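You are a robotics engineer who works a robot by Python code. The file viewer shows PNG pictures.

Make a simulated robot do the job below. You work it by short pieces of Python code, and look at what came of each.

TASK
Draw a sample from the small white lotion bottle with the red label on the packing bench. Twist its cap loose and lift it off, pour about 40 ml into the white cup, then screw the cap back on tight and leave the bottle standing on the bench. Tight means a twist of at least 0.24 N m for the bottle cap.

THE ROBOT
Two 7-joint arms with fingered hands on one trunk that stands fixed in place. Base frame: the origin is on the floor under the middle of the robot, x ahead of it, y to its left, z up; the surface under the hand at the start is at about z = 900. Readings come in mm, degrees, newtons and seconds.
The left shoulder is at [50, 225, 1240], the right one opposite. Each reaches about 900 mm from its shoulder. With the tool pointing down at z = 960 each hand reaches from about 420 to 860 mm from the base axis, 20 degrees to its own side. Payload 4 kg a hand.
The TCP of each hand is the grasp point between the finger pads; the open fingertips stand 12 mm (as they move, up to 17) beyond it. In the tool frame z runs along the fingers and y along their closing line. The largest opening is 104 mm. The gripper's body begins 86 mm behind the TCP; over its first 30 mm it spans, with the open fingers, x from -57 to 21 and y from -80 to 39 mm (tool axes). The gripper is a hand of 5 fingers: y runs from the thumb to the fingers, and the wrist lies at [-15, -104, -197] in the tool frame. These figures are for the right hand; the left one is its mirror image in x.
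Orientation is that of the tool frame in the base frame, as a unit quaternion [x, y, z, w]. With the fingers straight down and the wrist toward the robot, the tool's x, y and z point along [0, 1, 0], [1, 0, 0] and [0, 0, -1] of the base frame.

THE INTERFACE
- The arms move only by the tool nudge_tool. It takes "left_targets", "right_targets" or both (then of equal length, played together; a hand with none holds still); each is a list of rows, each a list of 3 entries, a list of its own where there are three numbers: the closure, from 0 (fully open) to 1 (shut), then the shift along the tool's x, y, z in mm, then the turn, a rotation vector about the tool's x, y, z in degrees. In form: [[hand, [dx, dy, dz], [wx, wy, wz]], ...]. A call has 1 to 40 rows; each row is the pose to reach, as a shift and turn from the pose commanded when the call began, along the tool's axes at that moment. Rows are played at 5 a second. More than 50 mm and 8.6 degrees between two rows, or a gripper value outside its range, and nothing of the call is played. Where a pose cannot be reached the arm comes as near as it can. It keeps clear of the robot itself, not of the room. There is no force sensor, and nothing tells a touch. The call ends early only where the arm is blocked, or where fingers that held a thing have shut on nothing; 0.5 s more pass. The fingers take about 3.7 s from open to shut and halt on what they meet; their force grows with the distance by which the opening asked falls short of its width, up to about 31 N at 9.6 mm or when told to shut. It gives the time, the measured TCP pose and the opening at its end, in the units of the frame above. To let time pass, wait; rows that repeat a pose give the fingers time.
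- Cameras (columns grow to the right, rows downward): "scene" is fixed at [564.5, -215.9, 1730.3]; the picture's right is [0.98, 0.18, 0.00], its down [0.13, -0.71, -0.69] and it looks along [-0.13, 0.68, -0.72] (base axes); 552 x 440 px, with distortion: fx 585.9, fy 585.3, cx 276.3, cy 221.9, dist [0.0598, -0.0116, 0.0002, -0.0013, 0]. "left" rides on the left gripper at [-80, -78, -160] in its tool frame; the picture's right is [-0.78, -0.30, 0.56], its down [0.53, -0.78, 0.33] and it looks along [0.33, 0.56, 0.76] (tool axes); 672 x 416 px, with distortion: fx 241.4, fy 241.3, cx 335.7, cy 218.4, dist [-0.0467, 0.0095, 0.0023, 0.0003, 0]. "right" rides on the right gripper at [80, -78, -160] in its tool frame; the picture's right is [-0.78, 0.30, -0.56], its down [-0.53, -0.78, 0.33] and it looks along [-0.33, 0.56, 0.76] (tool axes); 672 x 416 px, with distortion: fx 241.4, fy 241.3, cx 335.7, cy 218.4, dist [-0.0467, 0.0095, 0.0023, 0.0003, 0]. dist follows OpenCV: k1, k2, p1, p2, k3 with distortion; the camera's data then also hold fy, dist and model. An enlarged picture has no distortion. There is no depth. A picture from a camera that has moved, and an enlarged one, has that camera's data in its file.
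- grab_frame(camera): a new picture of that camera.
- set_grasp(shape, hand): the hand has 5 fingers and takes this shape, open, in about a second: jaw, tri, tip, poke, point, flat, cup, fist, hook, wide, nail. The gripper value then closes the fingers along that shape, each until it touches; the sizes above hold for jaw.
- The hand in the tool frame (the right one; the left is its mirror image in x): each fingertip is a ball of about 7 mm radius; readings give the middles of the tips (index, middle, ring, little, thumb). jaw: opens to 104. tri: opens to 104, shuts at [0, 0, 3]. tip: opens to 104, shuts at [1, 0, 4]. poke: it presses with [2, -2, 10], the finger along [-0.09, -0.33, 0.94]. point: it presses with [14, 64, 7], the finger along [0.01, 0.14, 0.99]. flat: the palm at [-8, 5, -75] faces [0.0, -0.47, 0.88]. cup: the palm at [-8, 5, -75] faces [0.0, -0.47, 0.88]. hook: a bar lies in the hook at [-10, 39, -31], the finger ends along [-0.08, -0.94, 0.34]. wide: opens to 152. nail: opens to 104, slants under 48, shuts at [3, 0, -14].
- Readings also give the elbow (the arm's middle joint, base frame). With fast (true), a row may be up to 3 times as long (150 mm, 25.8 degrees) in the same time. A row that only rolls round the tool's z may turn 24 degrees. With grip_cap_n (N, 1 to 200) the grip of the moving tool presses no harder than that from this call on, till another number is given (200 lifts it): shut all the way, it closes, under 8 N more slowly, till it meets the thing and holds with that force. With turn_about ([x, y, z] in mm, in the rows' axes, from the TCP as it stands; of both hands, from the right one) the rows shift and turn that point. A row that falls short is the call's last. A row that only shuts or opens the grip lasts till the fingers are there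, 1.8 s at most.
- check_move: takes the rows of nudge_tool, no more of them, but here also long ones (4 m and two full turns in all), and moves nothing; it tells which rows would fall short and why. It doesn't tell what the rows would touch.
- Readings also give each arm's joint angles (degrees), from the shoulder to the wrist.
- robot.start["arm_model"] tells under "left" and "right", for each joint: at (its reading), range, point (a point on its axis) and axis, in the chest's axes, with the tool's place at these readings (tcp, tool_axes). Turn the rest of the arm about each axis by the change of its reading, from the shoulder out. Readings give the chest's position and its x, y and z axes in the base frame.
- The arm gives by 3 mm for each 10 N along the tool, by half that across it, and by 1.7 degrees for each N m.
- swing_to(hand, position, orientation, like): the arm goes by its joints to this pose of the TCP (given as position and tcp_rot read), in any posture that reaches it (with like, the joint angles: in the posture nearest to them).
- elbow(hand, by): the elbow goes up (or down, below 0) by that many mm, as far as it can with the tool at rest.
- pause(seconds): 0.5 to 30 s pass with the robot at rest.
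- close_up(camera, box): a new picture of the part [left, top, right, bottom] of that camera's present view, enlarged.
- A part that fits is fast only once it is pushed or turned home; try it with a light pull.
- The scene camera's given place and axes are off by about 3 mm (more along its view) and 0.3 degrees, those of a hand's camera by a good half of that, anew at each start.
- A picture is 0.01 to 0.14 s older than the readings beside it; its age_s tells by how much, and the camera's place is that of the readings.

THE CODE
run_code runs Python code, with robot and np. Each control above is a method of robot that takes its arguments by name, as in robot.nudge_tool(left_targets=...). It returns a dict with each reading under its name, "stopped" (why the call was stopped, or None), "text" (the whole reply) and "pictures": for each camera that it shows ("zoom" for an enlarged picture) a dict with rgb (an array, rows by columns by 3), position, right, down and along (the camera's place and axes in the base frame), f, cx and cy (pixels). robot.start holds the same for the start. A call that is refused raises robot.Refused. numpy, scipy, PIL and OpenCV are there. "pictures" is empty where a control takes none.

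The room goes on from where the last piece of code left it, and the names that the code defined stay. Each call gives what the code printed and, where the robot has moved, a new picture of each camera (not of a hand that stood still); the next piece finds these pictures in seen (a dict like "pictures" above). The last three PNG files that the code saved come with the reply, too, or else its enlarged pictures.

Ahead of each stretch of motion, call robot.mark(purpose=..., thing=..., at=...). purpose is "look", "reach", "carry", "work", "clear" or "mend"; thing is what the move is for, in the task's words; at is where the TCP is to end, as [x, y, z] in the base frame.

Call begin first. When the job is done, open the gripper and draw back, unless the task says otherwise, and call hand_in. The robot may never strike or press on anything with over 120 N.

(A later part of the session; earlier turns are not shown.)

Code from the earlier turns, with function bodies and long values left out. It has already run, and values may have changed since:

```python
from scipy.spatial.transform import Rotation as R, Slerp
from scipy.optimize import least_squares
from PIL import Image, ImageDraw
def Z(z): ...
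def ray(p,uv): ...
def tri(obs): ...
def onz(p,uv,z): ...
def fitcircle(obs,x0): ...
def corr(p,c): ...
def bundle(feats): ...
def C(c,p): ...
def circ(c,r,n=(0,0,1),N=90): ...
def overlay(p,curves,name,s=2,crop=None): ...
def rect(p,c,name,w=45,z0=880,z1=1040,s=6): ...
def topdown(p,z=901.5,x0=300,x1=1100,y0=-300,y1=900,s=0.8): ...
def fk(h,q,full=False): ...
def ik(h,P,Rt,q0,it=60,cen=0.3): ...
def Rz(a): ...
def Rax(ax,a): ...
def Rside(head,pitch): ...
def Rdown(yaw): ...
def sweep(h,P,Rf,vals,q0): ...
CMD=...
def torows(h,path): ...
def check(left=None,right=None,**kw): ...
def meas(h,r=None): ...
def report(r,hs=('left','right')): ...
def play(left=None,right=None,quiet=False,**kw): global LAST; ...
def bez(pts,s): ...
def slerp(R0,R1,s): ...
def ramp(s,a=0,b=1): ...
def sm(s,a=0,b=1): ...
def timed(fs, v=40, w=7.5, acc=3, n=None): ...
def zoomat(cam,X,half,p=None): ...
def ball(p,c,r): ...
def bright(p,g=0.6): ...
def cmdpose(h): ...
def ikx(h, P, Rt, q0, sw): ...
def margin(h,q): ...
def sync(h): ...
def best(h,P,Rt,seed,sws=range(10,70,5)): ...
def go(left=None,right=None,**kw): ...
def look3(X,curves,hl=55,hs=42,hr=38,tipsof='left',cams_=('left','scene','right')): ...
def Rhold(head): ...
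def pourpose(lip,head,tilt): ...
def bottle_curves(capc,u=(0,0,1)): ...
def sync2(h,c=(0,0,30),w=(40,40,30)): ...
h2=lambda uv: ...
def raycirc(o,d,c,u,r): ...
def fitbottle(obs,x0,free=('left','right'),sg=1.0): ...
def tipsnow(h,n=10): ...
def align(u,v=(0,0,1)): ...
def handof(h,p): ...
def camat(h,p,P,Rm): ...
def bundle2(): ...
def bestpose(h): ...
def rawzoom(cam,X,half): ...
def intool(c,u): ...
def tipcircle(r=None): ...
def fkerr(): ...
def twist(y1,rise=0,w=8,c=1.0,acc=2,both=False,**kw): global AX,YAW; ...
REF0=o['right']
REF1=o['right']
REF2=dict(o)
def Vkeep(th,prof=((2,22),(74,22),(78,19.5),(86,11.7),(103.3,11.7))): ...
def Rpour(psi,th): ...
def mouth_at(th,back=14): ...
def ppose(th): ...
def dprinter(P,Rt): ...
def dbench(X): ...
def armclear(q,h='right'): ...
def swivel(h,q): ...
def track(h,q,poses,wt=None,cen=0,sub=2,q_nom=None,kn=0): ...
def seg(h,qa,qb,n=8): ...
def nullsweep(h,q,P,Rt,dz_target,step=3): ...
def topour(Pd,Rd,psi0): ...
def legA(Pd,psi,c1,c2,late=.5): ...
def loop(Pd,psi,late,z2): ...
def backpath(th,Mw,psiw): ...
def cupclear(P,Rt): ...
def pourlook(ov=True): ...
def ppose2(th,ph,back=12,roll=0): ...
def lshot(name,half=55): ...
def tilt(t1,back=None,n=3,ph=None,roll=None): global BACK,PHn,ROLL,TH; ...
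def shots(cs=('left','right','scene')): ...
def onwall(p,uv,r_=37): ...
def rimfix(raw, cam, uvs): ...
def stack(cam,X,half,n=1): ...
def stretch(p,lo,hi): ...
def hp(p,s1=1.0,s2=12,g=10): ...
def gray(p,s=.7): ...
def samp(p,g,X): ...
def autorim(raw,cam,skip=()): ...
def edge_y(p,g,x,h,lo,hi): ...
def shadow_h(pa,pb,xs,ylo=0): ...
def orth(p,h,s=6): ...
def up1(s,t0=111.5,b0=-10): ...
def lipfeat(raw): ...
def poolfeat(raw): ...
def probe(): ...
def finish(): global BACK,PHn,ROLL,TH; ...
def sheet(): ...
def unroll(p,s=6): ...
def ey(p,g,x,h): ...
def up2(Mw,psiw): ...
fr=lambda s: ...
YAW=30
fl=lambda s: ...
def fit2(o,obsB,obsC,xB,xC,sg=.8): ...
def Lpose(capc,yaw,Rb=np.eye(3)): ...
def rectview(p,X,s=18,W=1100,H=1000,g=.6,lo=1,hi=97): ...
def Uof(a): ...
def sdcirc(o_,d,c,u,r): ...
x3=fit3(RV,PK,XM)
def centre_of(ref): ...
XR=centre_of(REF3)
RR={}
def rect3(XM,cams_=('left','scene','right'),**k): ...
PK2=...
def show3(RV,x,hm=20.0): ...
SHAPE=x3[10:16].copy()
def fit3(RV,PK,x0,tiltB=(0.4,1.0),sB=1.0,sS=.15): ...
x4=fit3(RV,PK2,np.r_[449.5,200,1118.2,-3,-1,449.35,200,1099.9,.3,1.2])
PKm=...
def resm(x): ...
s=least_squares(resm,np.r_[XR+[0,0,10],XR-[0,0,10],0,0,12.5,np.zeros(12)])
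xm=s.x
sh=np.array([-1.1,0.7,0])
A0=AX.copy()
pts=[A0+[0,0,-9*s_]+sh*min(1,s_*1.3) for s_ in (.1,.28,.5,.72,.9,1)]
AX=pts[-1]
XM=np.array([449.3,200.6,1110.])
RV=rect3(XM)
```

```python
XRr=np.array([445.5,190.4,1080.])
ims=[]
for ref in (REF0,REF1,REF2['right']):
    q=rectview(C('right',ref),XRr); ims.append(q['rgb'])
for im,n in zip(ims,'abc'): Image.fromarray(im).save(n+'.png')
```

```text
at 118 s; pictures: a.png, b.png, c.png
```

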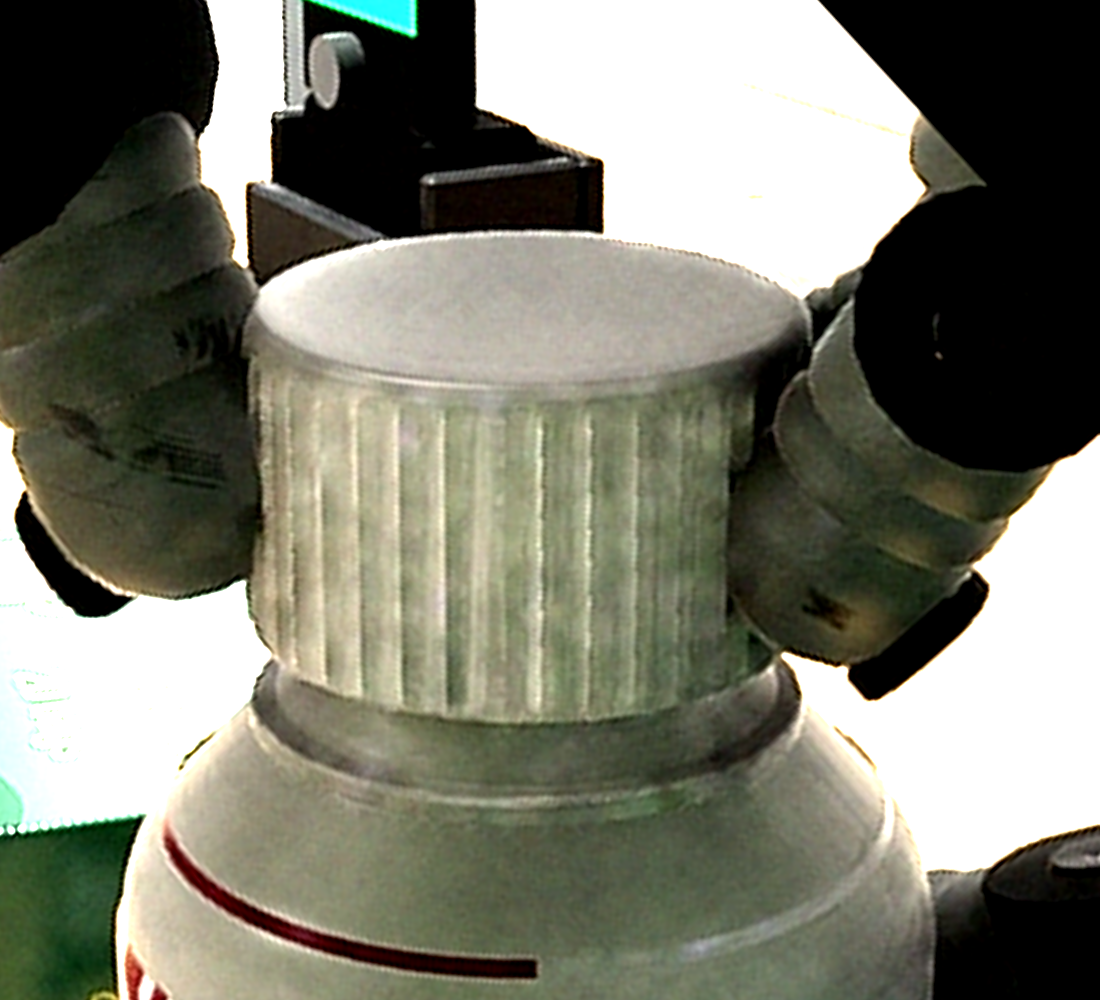

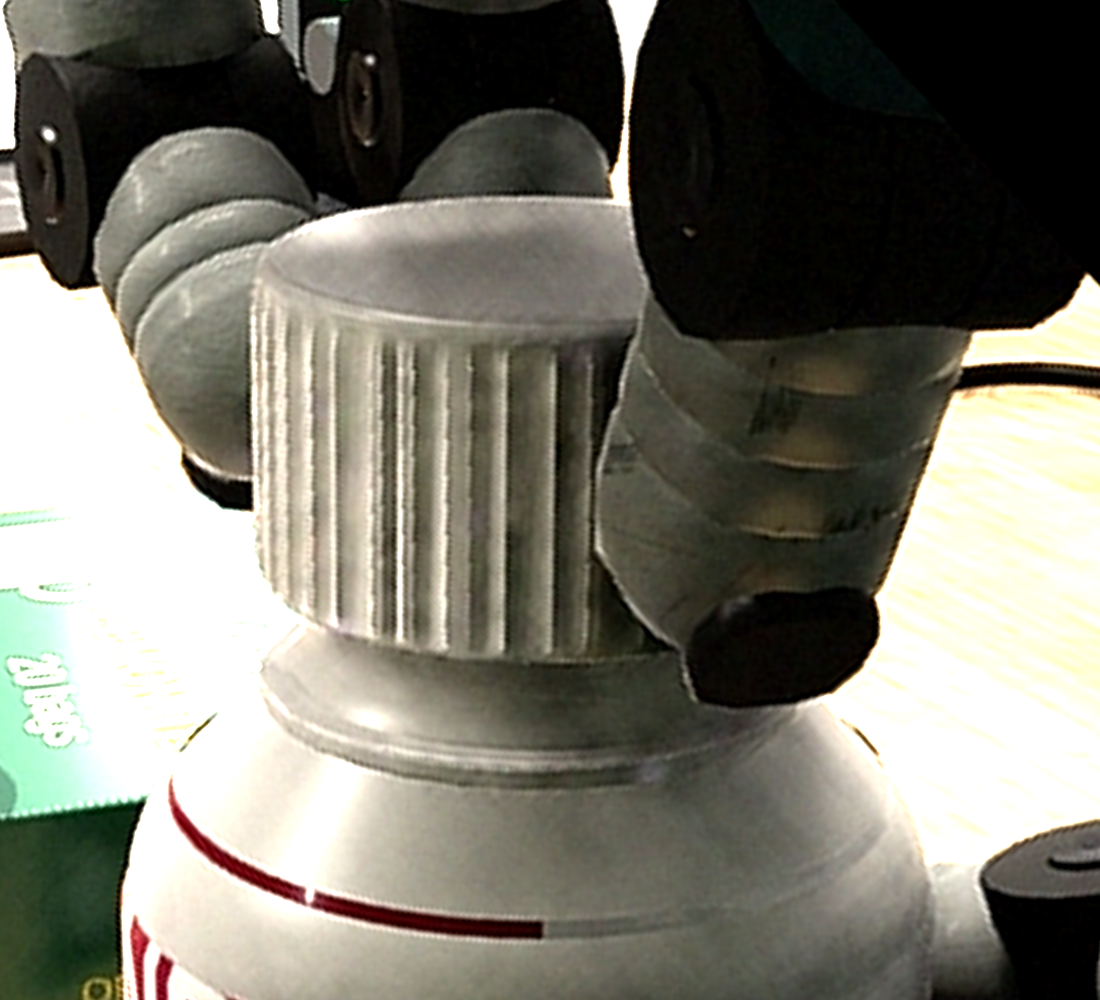

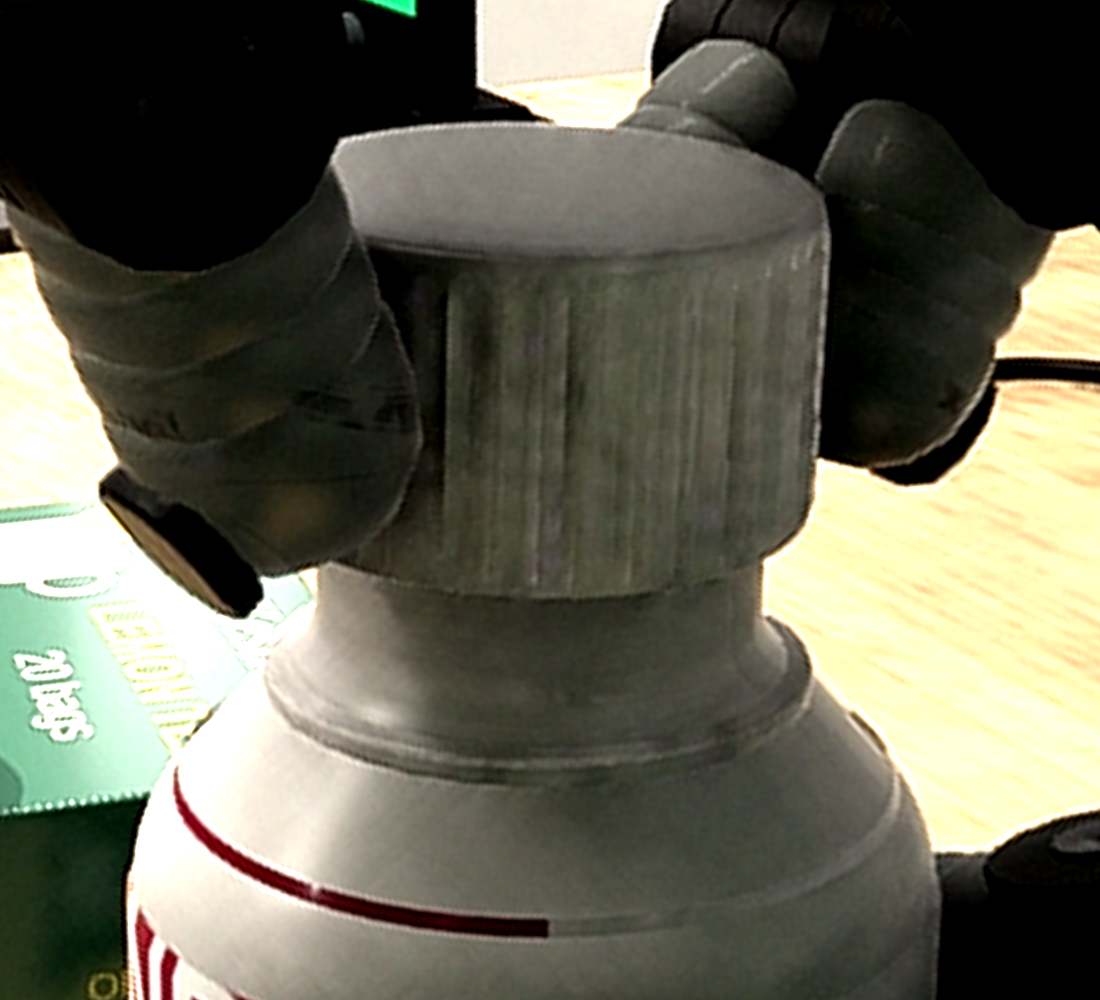

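```python
PK3={'left':{'top':[(270,350),(300,262),(370,181),(450,143),(550,125),(650,137),(740,178),(800,232),(840,292)],'csil':[(848,470),(836,540)],'capb':[(412,732),(470,757),(550,769),(630,760),(700,733),(760,692),(805,632)],'ring':[(370,778),(470,826),(560,839),(650,825),(730,783),(780,730),(808,660)]},
'scene':{'top':[(277,380),(305,272),(360,205),(430,162),(550,137),(650,151),(745,195),(812,275),(838,370)],'capb':[(302,635),(330,678),(370,713),(450,754),(550,770),(620,762),(700,735),(765,688),(800,640)],'ring':[(278,660),(320,745),(400,808),(470,836),(550,849),(650,835),(730,793),(790,727),(815,645)]},
'right':{'top':[(340,207),(430,188),(540,182),(650,188),(740,205),(810,231)],'csil':[(849,320),(843,430),(836,530)],'capb':[(335,611),(380,630),(450,647),(560,657),(670,652),(750,635),(800,609),(825,582)],'ring':[(277,690),(320,742),(410,780),(490,794),(570,798),(670,791),(750,769),(805,735),(823,685)]}}
x5=fit3(RV,PK3,np.r_[449.7,200,1107.2,1,1,449.35,200.6,1099.6,.3,1.2])
cc5=x5[:3]+Uof(x5[3:5])*9.7
intool(cc5,Uof(x5[3:5])); print('AX',AX,'cap mid',cc5)
for y1 in (-130,-150,-170):
    path,=timed([lambda s:(*Lpose(AX+[0,0,-2*s],30+(y1-30)*s),1.0)],w=8,acc=2); print(y1,len(path),check(left=path)['text'][:200])
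```

```text
cap bottom [ 449.52  200.4  1106.64] tilt [0.49 1.71] 
ring [ 449.28  200.49 1098.93] tilt [0.8  1.42] 
Rc,Hc,Rb,Rr,Rn,rf [15.46 18.03 15.18 15.39 12.56  1.43] 
shifts [-0.02  0.16 -0.02  0.02  0.14 -0.18 -0.18 -0.06 -0.05  0.06 -0.06  0.04] 
rms 0.07319292037267293 gap 7.708444099133851 offset [ 0.06  0.02 -0.  ]
in right tool [47.93  5.08 -6.97] [ 0.97  0.13 -0.2 ]
in left tool [ 0.76 -0.54  2.57] [-0.01 -0.01 -1.  ]
AX [ 449.35  200.94 1114.1 ] cap mid [ 449.81  200.32 1116.33]
-130 22 every row is in reach
left fingertips at the last pose, as now bent (base frame): [[431.0, 195.0, 1112.0], [443.0, 183.0, 1113.0], [468.0, 189.0, 1182.0], [478.0, 182.0, 1187.0], [462.0, 218.0, 1114.0
-150 25 left hand would fall short: row 25 (row 25: joint 2, 6, 7 at its end (1 is at the shoulder); short by 1.0 mm and 105.0 degrees; another posture of the arm reaches the last pose)
left fingertips at the
-170 27 left hand would fall short: row 24, 25, 26, 27 (row 24: joint 2, 6, 7 at its end (1 is at the shoulder); short by 2.0 mm and 100.0 degrees; another posture of the arm reaches the last pose)
left finge
at 118 s; pictures: scene
```

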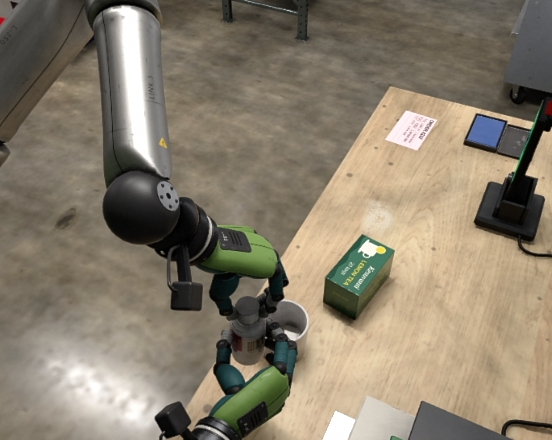

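```python
CAPT=np.array([0.8,-0.55,2.6]); P0,R0,_=CMD['left']
RB=R.from_rotvec(np.radians([0.6,1.4,0])).as_matrix()
RC=(RB@Rdown(YAW)).T@R0; print(np.degrees(R.from_matrix(RC).as_rotvec()))
def Lpose(capc,yaw,Rb=None):
    Rt=(RB if Rb is None else Rb)@Rdown(yaw)@RC; return np.array(capc,float)-Rt@CAPT,Rt
AX=P0+R0@CAPT; print(AX)
robot.mark(purpose='work',thing='bottle cap',at=list(map(float,Lpose(AX+[0,0,-1.6],-120)[0])))
r=twist(-120,rise=-1.6,w=8)
XM=np.array([449.3,200.6,1108.]); RV=rect3(XM,cams_=('scene','right'))
```

```text
[ 0.83 -0.62 -0.01]
[ 449.92  199.98 1115.99]
t 123.1 stopped None
left pos [ 448.3  200.2 1117. ] err [-0.72  0.37 -0.01] rot err [-0.23  0.12  0.21] gap 22.0
   tips [[-9.4, 16.7, 4.5], [8.9, 18.0, 3.1], [25.5, -5.1, -65.1], [37.3, -5.9, -69.2], [-0.3, -20.2, 2.8]] 
   q [-58.4, 130.5, 58.7, 97.7, 146.2, -78.1, -84.7] elbow [258.9, 478.4, 1359.6]
right pos [ 450.2  198.8 1067.6] err [-0.03  0.7  -0.25] rot err [-0.19  0.15  0.  ] gap 32.7
   tips [[4.8, 26.0, 3.8], [-11.1, 23.4, 4.3], [-27.6, 21.5, 0.8], [-41.9, 18.6, -11.3], [1.1, -28.3, 3.3]] 
   q [49.3, 20.3, -69.2, 103.2, 58.8, -16.3, 73.5] elbow [306.8, -328.1, 1023.4]
(array([ 1.  , -0.31, 19.94]), array([121.46,  66.67, -93.75]))
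left fk err [-0.62  0.27  0.85] [-0.26  0.08  0.18]
right fk err [ 0.57 -0.05  0.98] [-0.08  0.   -0.02]
at 123 s; pictures: scene, left, b.png, c.png
```

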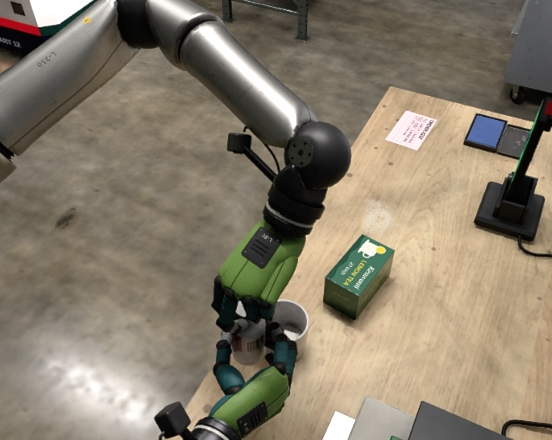

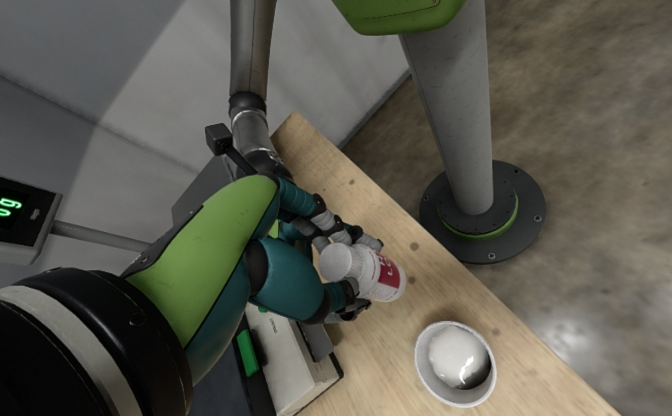

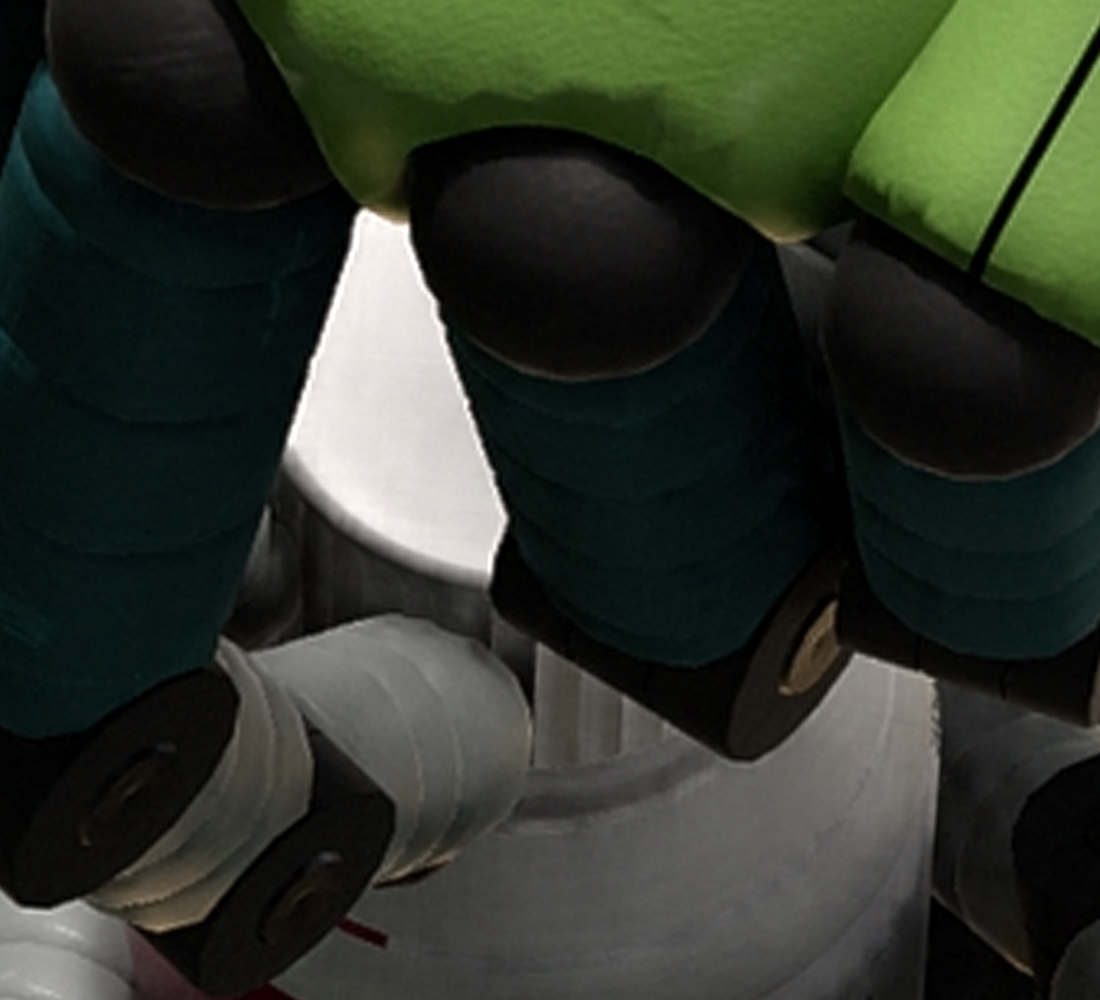

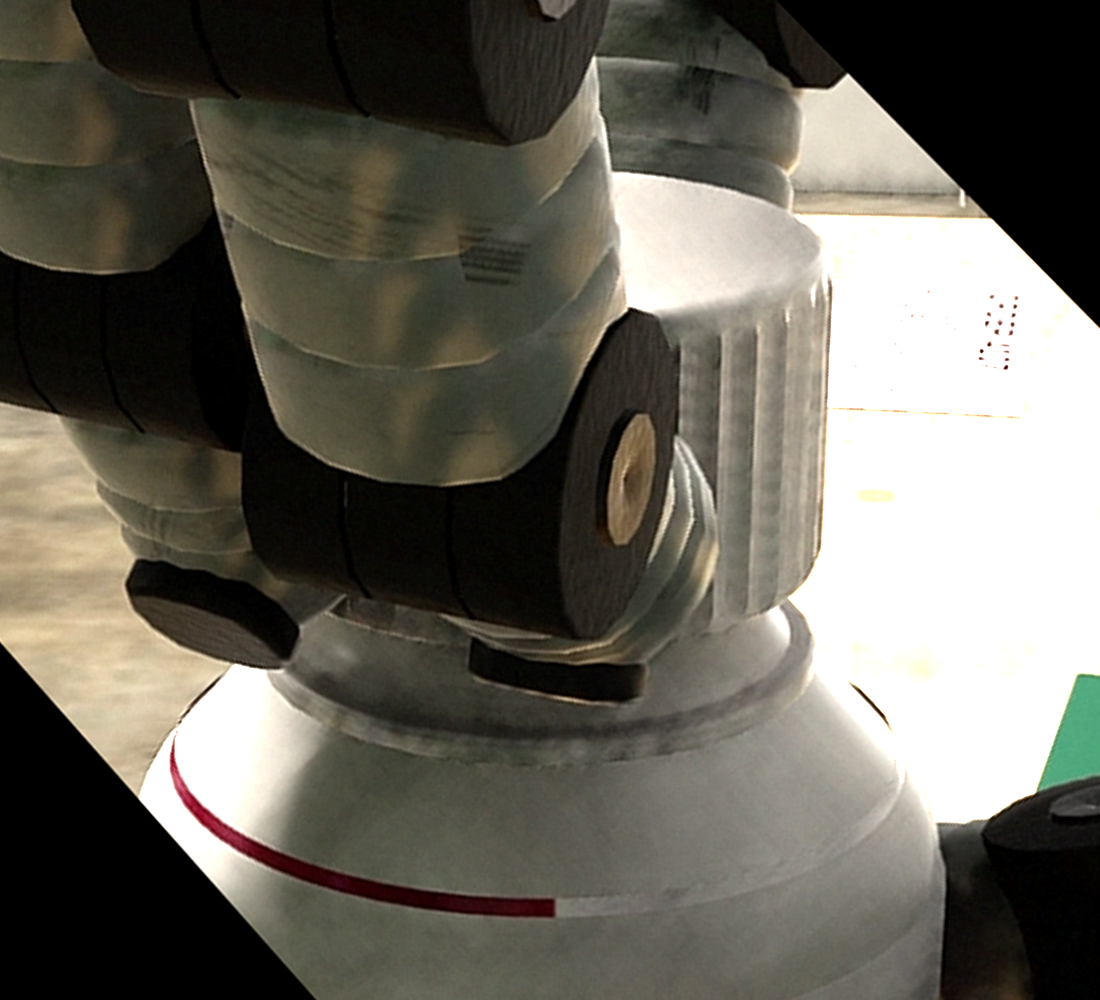

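```python
P0,R0,_=CMD['left']; RC0=RC.copy(); CAPT0=CAPT.copy(); y0=YAW; y1=62
CAPT1=np.array([0.2,-0.2,3.0]); A0=AX.copy(); A1=AX+[-0.2,0.0,0.9]
def f(s):
    RCs=R.from_rotvec(R.from_matrix(RC0).as_rotvec()*(1-s)).as_matrix(); Rt=RB@Rdown(y0+(y1-y0)*s)@RCs
    return A0+(A1-A0)*s-Rt@(CAPT0+(CAPT1-CAPT0)*s),Rt,0.56
path,=timed([f],w=8.3,acc=2); path=[(P0,R0,0.56)]+path; print(len(path))
robot.mark(purpose='reach',thing='bottle cap',at=list(map(float,path[-1][0])))
r=go(left=path)
if r is not None:
    RC=np.eye(3); CAPT=CAPT1; AX=A1; YAW=y1; fkerr()
    XM=np.array([449.3,200.6,1110.]); RV=rect3(XM)
```

```text
25
NOT PLAYED: left hand would fall short: row 25 (row 25: joint 1, 2 at its end (1 is at the shoulder); short by 2.0 mm and 103.0 degrees; another posture of the arm reaches the last pose)
left fingertips at the last pose, as now bent (base frame): [[466.0, 212.0, 1114.0], [451.0, 221.0, 1116.0], [427.0, 208.0, 1184.0], [416.0, 212.0, 1190.0], [441.0, 183.0, 1116.0]]
at 123 s; pictures: scene
```

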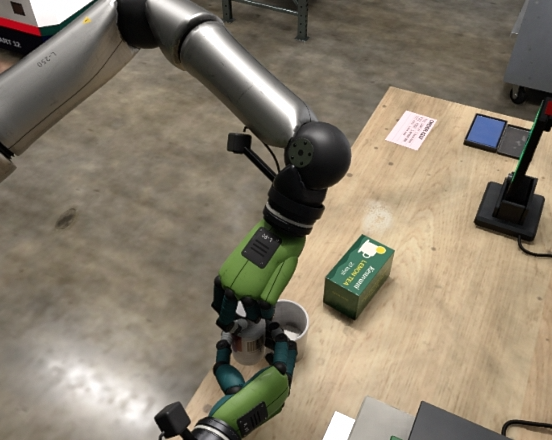

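```python
y1=52
path,=timed([f],w=8.3,acc=2); path=[(P0,R0,0.56)]+path; print(len(path))
robot.mark(purpose='reach',thing='bottle cap',at=list(map(float,path[-1][0])))
r=go(left=path)
if r is not None:
    RC=np.eye(3); CAPT=CAPT1; AX=A1; YAW=y1; fkerr()
    XM=np.array([449.3,200.6,1110.]); RV=rect3(XM)
```

```text
24
t 129.2 stopped None
left pos [ 450.1  200.3 1118.2] err [ 0.03  0.32 -0.08] rot err [-0.01 -0.03  0.08] gap 45.9
   tips [[-8.3, 30.8, 4.3], [9.0, 30.0, 4.2], [26.1, -7.3, -54.9], [35.2, -9.9, -62.0], [0.8, -31.0, 2.9]] 
   q [-45.0, 145.3, 54.0, 124.6, 89.1, -89.9, 129.9] elbow [268.1, 412.3, 1443.8]
left fk err [-0.29  0.69  0.27] [0.02 0.06 0.02]
right fk err [-0.15  0.2   0.68] [-0.02  0.1   0.08]
at 129 s; pictures: scene, left, a.png, b.png, c.png
```

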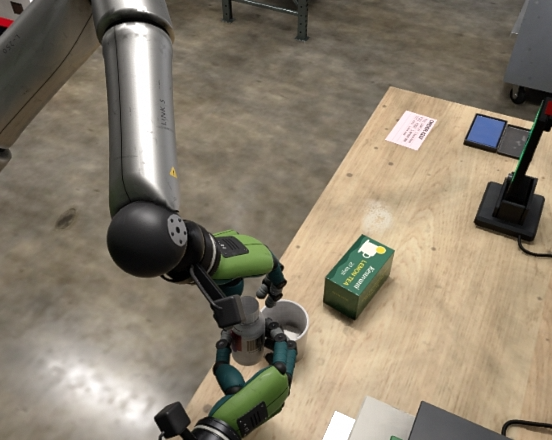

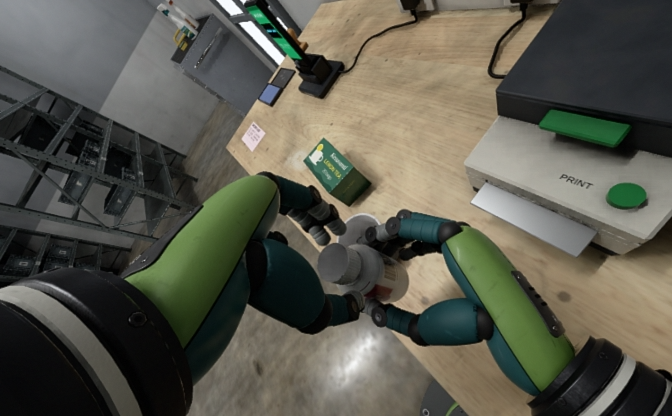

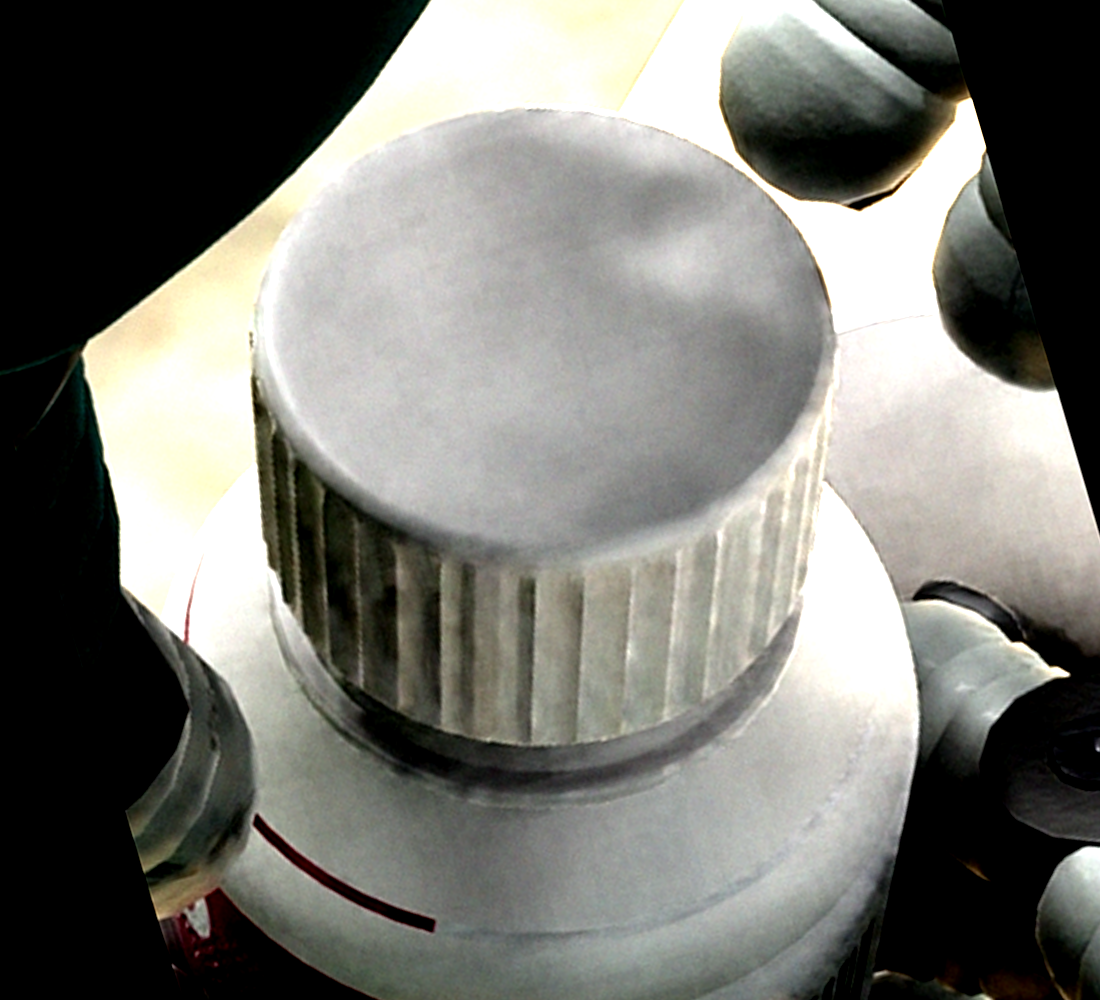

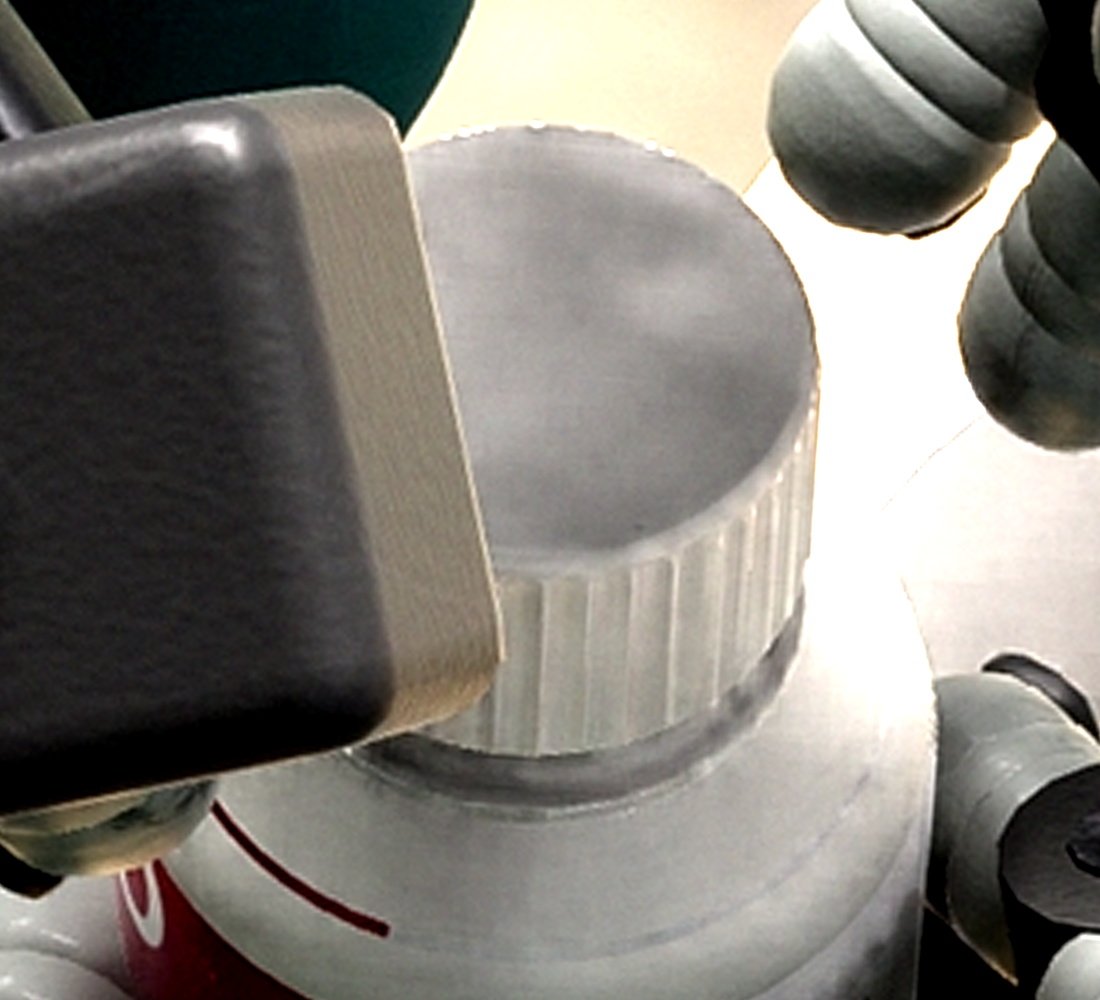

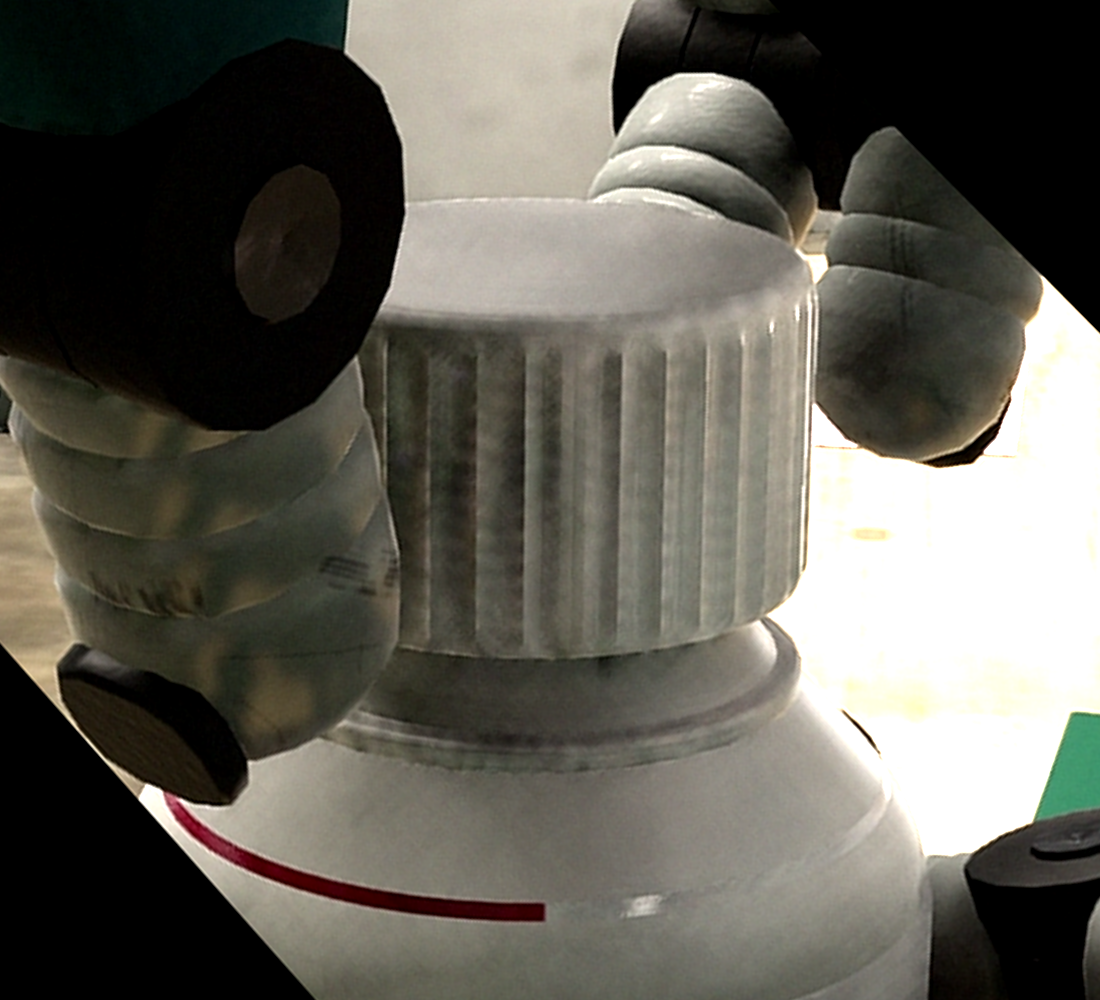

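```python
AX=AX+[-1.0,0.9,-0.8]
Pg,Rg=Lpose(AX,YAW)
robot.mark(purpose='reach',thing='bottle cap',at=list(map(float,Pg)))
r=go(left=[(Pg,Rg,0.56),(Pg,Rg,1.0)],grip_cap_n=18); print(tipcircle()); fkerr()
robot.mark(purpose='work',thing='bottle cap',at=list(map(float,Lpose(AX+[0,0,-1.3],-63)[0])))
r=twist(-63,rise=-1.3,w=8)
RV=rect3(XM)
```

```text
t 131.0 stopped None
left pos [ 448.8  201.9 1117.4] err [-0.27  1.02 -0.08] rot err [ 0.14  0.04 -0.07] gap 23.9
   tips [[-9.1, 17.5, 4.6], [8.7, 18.5, 4.6], [25.1, -7.2, -59.5], [35.6, -7.7, -65.6], [-0.5, -19.8, 3.0]] 
   q [-44.9, 145.2, 53.8, 124.9, 89.0, -89.8, 130.0] elbow [266.5, 412.8, 1443.1]
(array([ 0.8 ,  0.14, 19.98]), array([119.71,  66.73, -93.74]))
left fk err [-0.45  0.65  0.17] [ 0.07  0.07 -0.04]
right fk err [ 0.57 -0.05  0.98] [-0.08  0.   -0.02]
t 134.9 stopped None
left pos [ 449.6  201.1 1116.8] err [0.9  0.52 0.61] rot err [0.   0.04 0.29] gap 23.1
   tips [[-7.9, 17.4, 4.4], [8.8, 17.1, 2.8], [24.9, -3.9, -65.2], [36.9, -6.7, -70.5], [-2.6, -20.5, 2.7]] 
   q [-50.4, 115.8, 56.4, 118.2, 117.4, -50.7, -18.6] elbow [187.1, 532.1, 1338.0]
right pos [ 450.2  198.5 1067.9] err [-0.03  0.4   0.05] rot err [-0.02 -0.06 -0.22] gap 31.8
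   tips [[5.7, 24.9, 3.5], [-11.1, 23.4, 4.3], [-26.9, 21.8, 0.4], [-41.9, 18.6, -11.3], [1.2, -29.6, 2.7]] 
   q [48.9, 20.2, -68.9, 103.3, 58.2, -16.5, 73.7] elbow [305.5, -326.7, 1026.4]
(array([ 0.13, -0.8 , 19.89]), array([113.8 ,  64.14, -97.88]))
left fk err [0.53 0.87 0.27] [-0.12 -0.11  0.34]
right fk err [0.26 0.06 0.45] [-0.06 -0.05 -0.17]
at 135 s; pictures: scene, left, a.png, b.png, c.png
```

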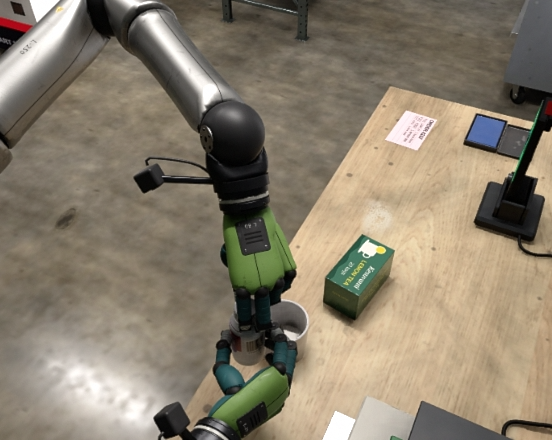

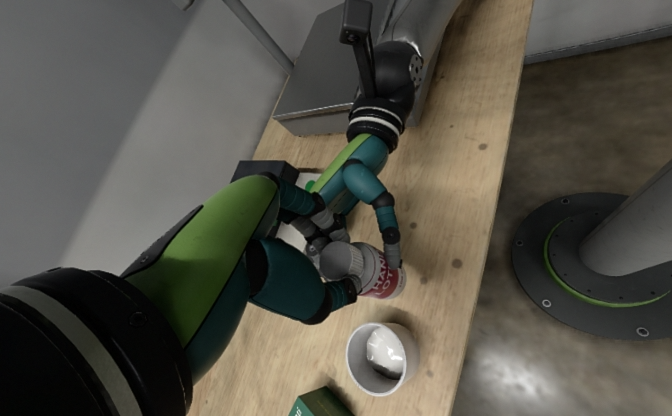

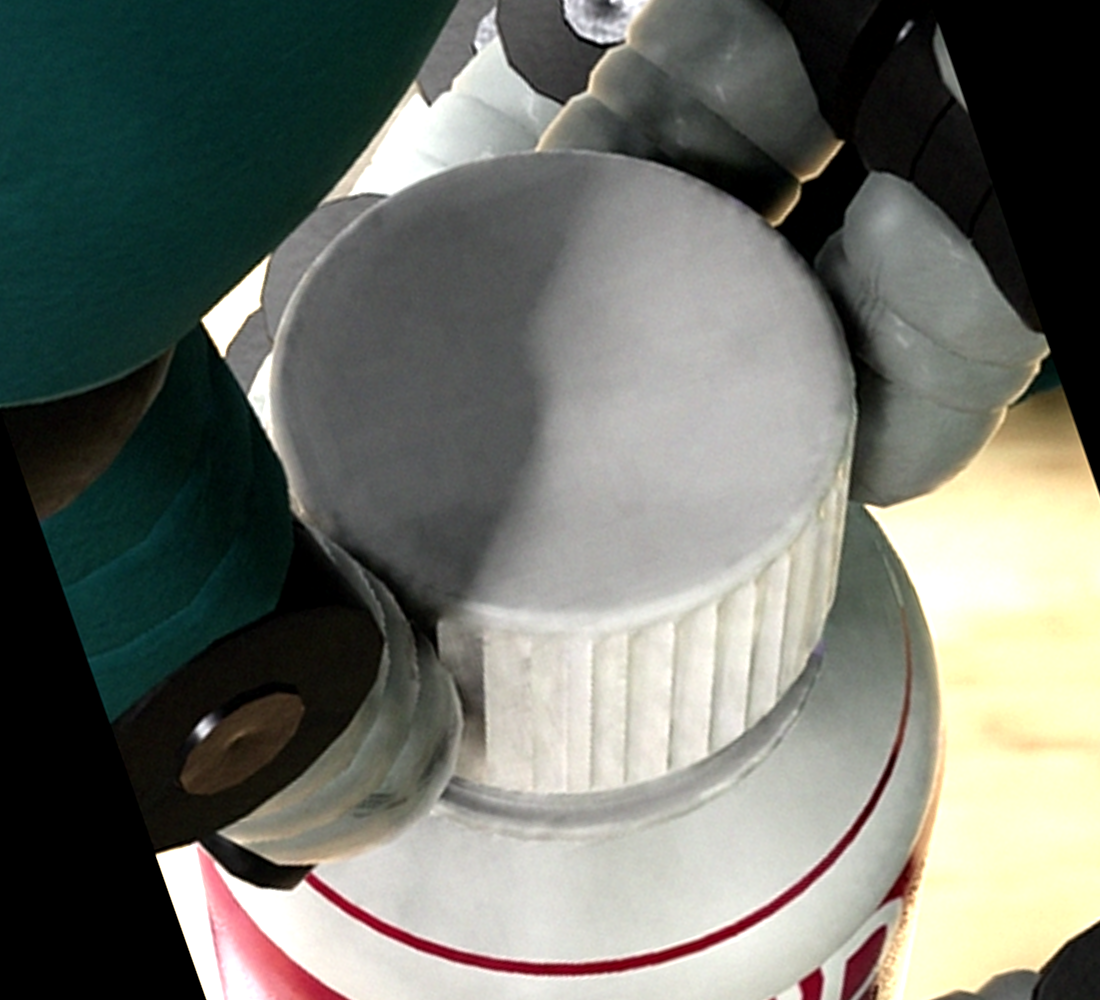

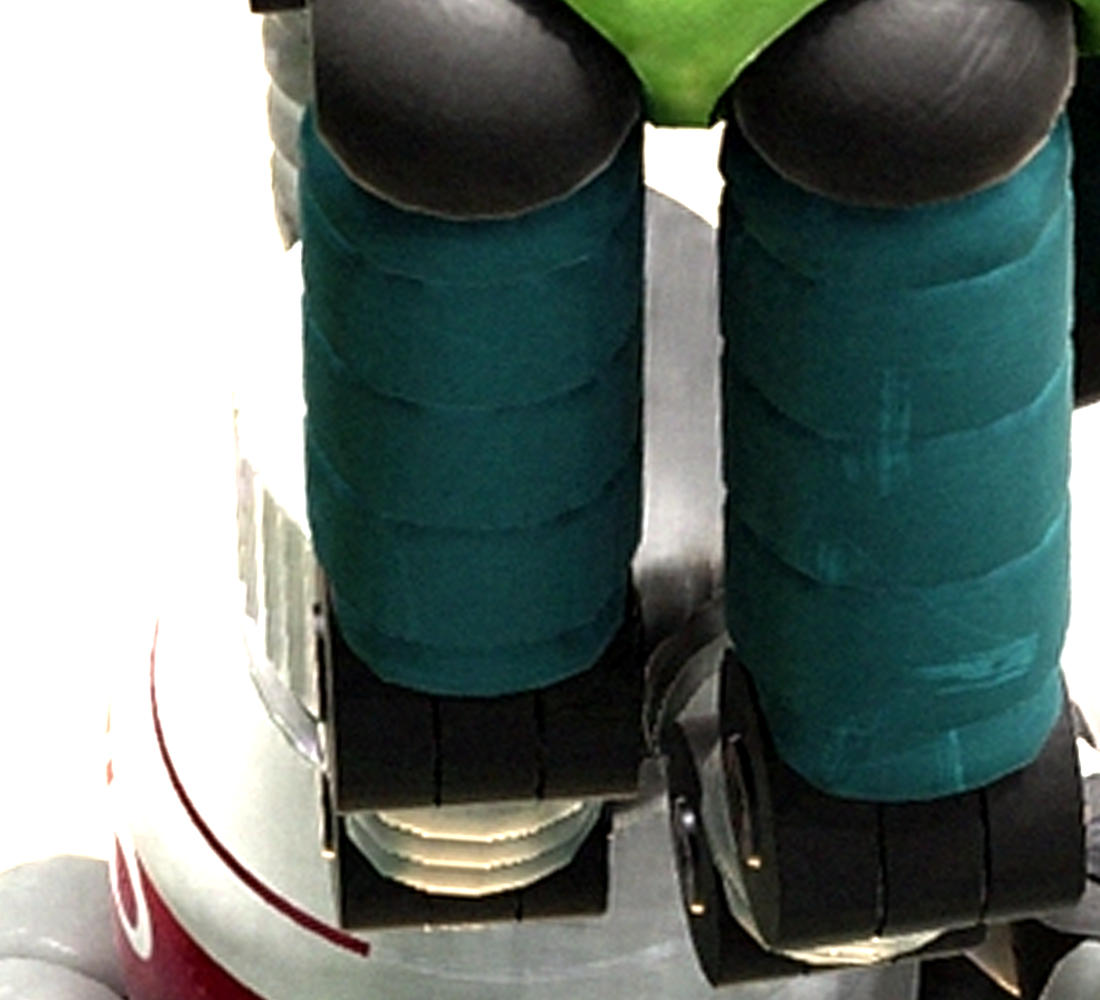

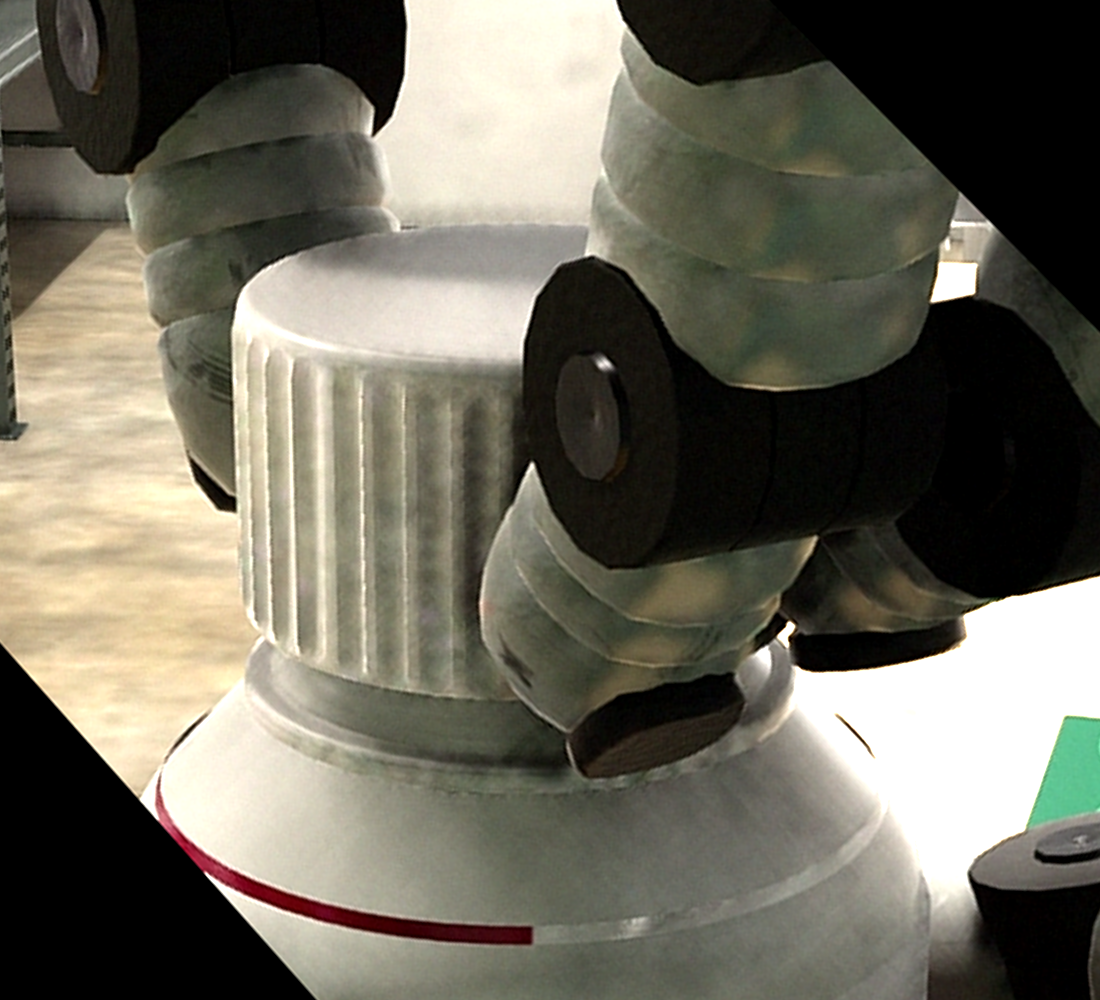

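```python
robot.mark(purpose='work',thing='bottle cap',at=list(map(float,Lpose(AX+[0,0,-.2],-88)[0])))
r=twist(-88,rise=-.2,w=5,acc=1,grip_cap_n=22)
RVa=RV; RV=rect3(XM,cams_=('left','right'))
```

```text
t 136.5 stopped None
left pos [ 450.   201.5 1115.8] err [ 1.4   0.86 -0.19] rot err [-0.16  0.09  0.64] gap 22.1
   tips [[-8.4, 19.2, 4.3], [9.8, 16.0, 2.0], [24.9, -3.9, -65.2], [36.9, -6.7, -70.5], [-3.6, -18.8, 3.0]] 
   q [-53.5, 121.0, 56.5, 108.8, 136.3, -59.7, -53.3] elbow [216.6, 514.8, 1347.1]
right pos [ 451.1  197.9 1067.5] err [ 0.87 -0.2  -0.35] rot err [ 0.06 -0.12 -0.37] gap 31.8
   tips [[5.7, 24.9, 3.5], [-11.2, 23.3, 3.1], [-27.5, 20.8, -0.1], [-41.9, 18.6, -11.3], [1.4, -29.1, 2.8]] 
   q [48.6, 20.2, -68.6, 103.3, 57.9, -16.5, 73.7] elbow [310.4, -327.8, 1022.9]
(array([-2.28,  0.67, 19.52]), array([108.29,  51.77, -93.89]))
left fk err [0.76 0.42 0.47] [-0.15  0.07  0.6 ]
right fk err [ 1.33 -0.65  0.42] [ 0.06 -0.13 -0.41]
at 136 s; pictures: scene, left, a.png, c.png
```

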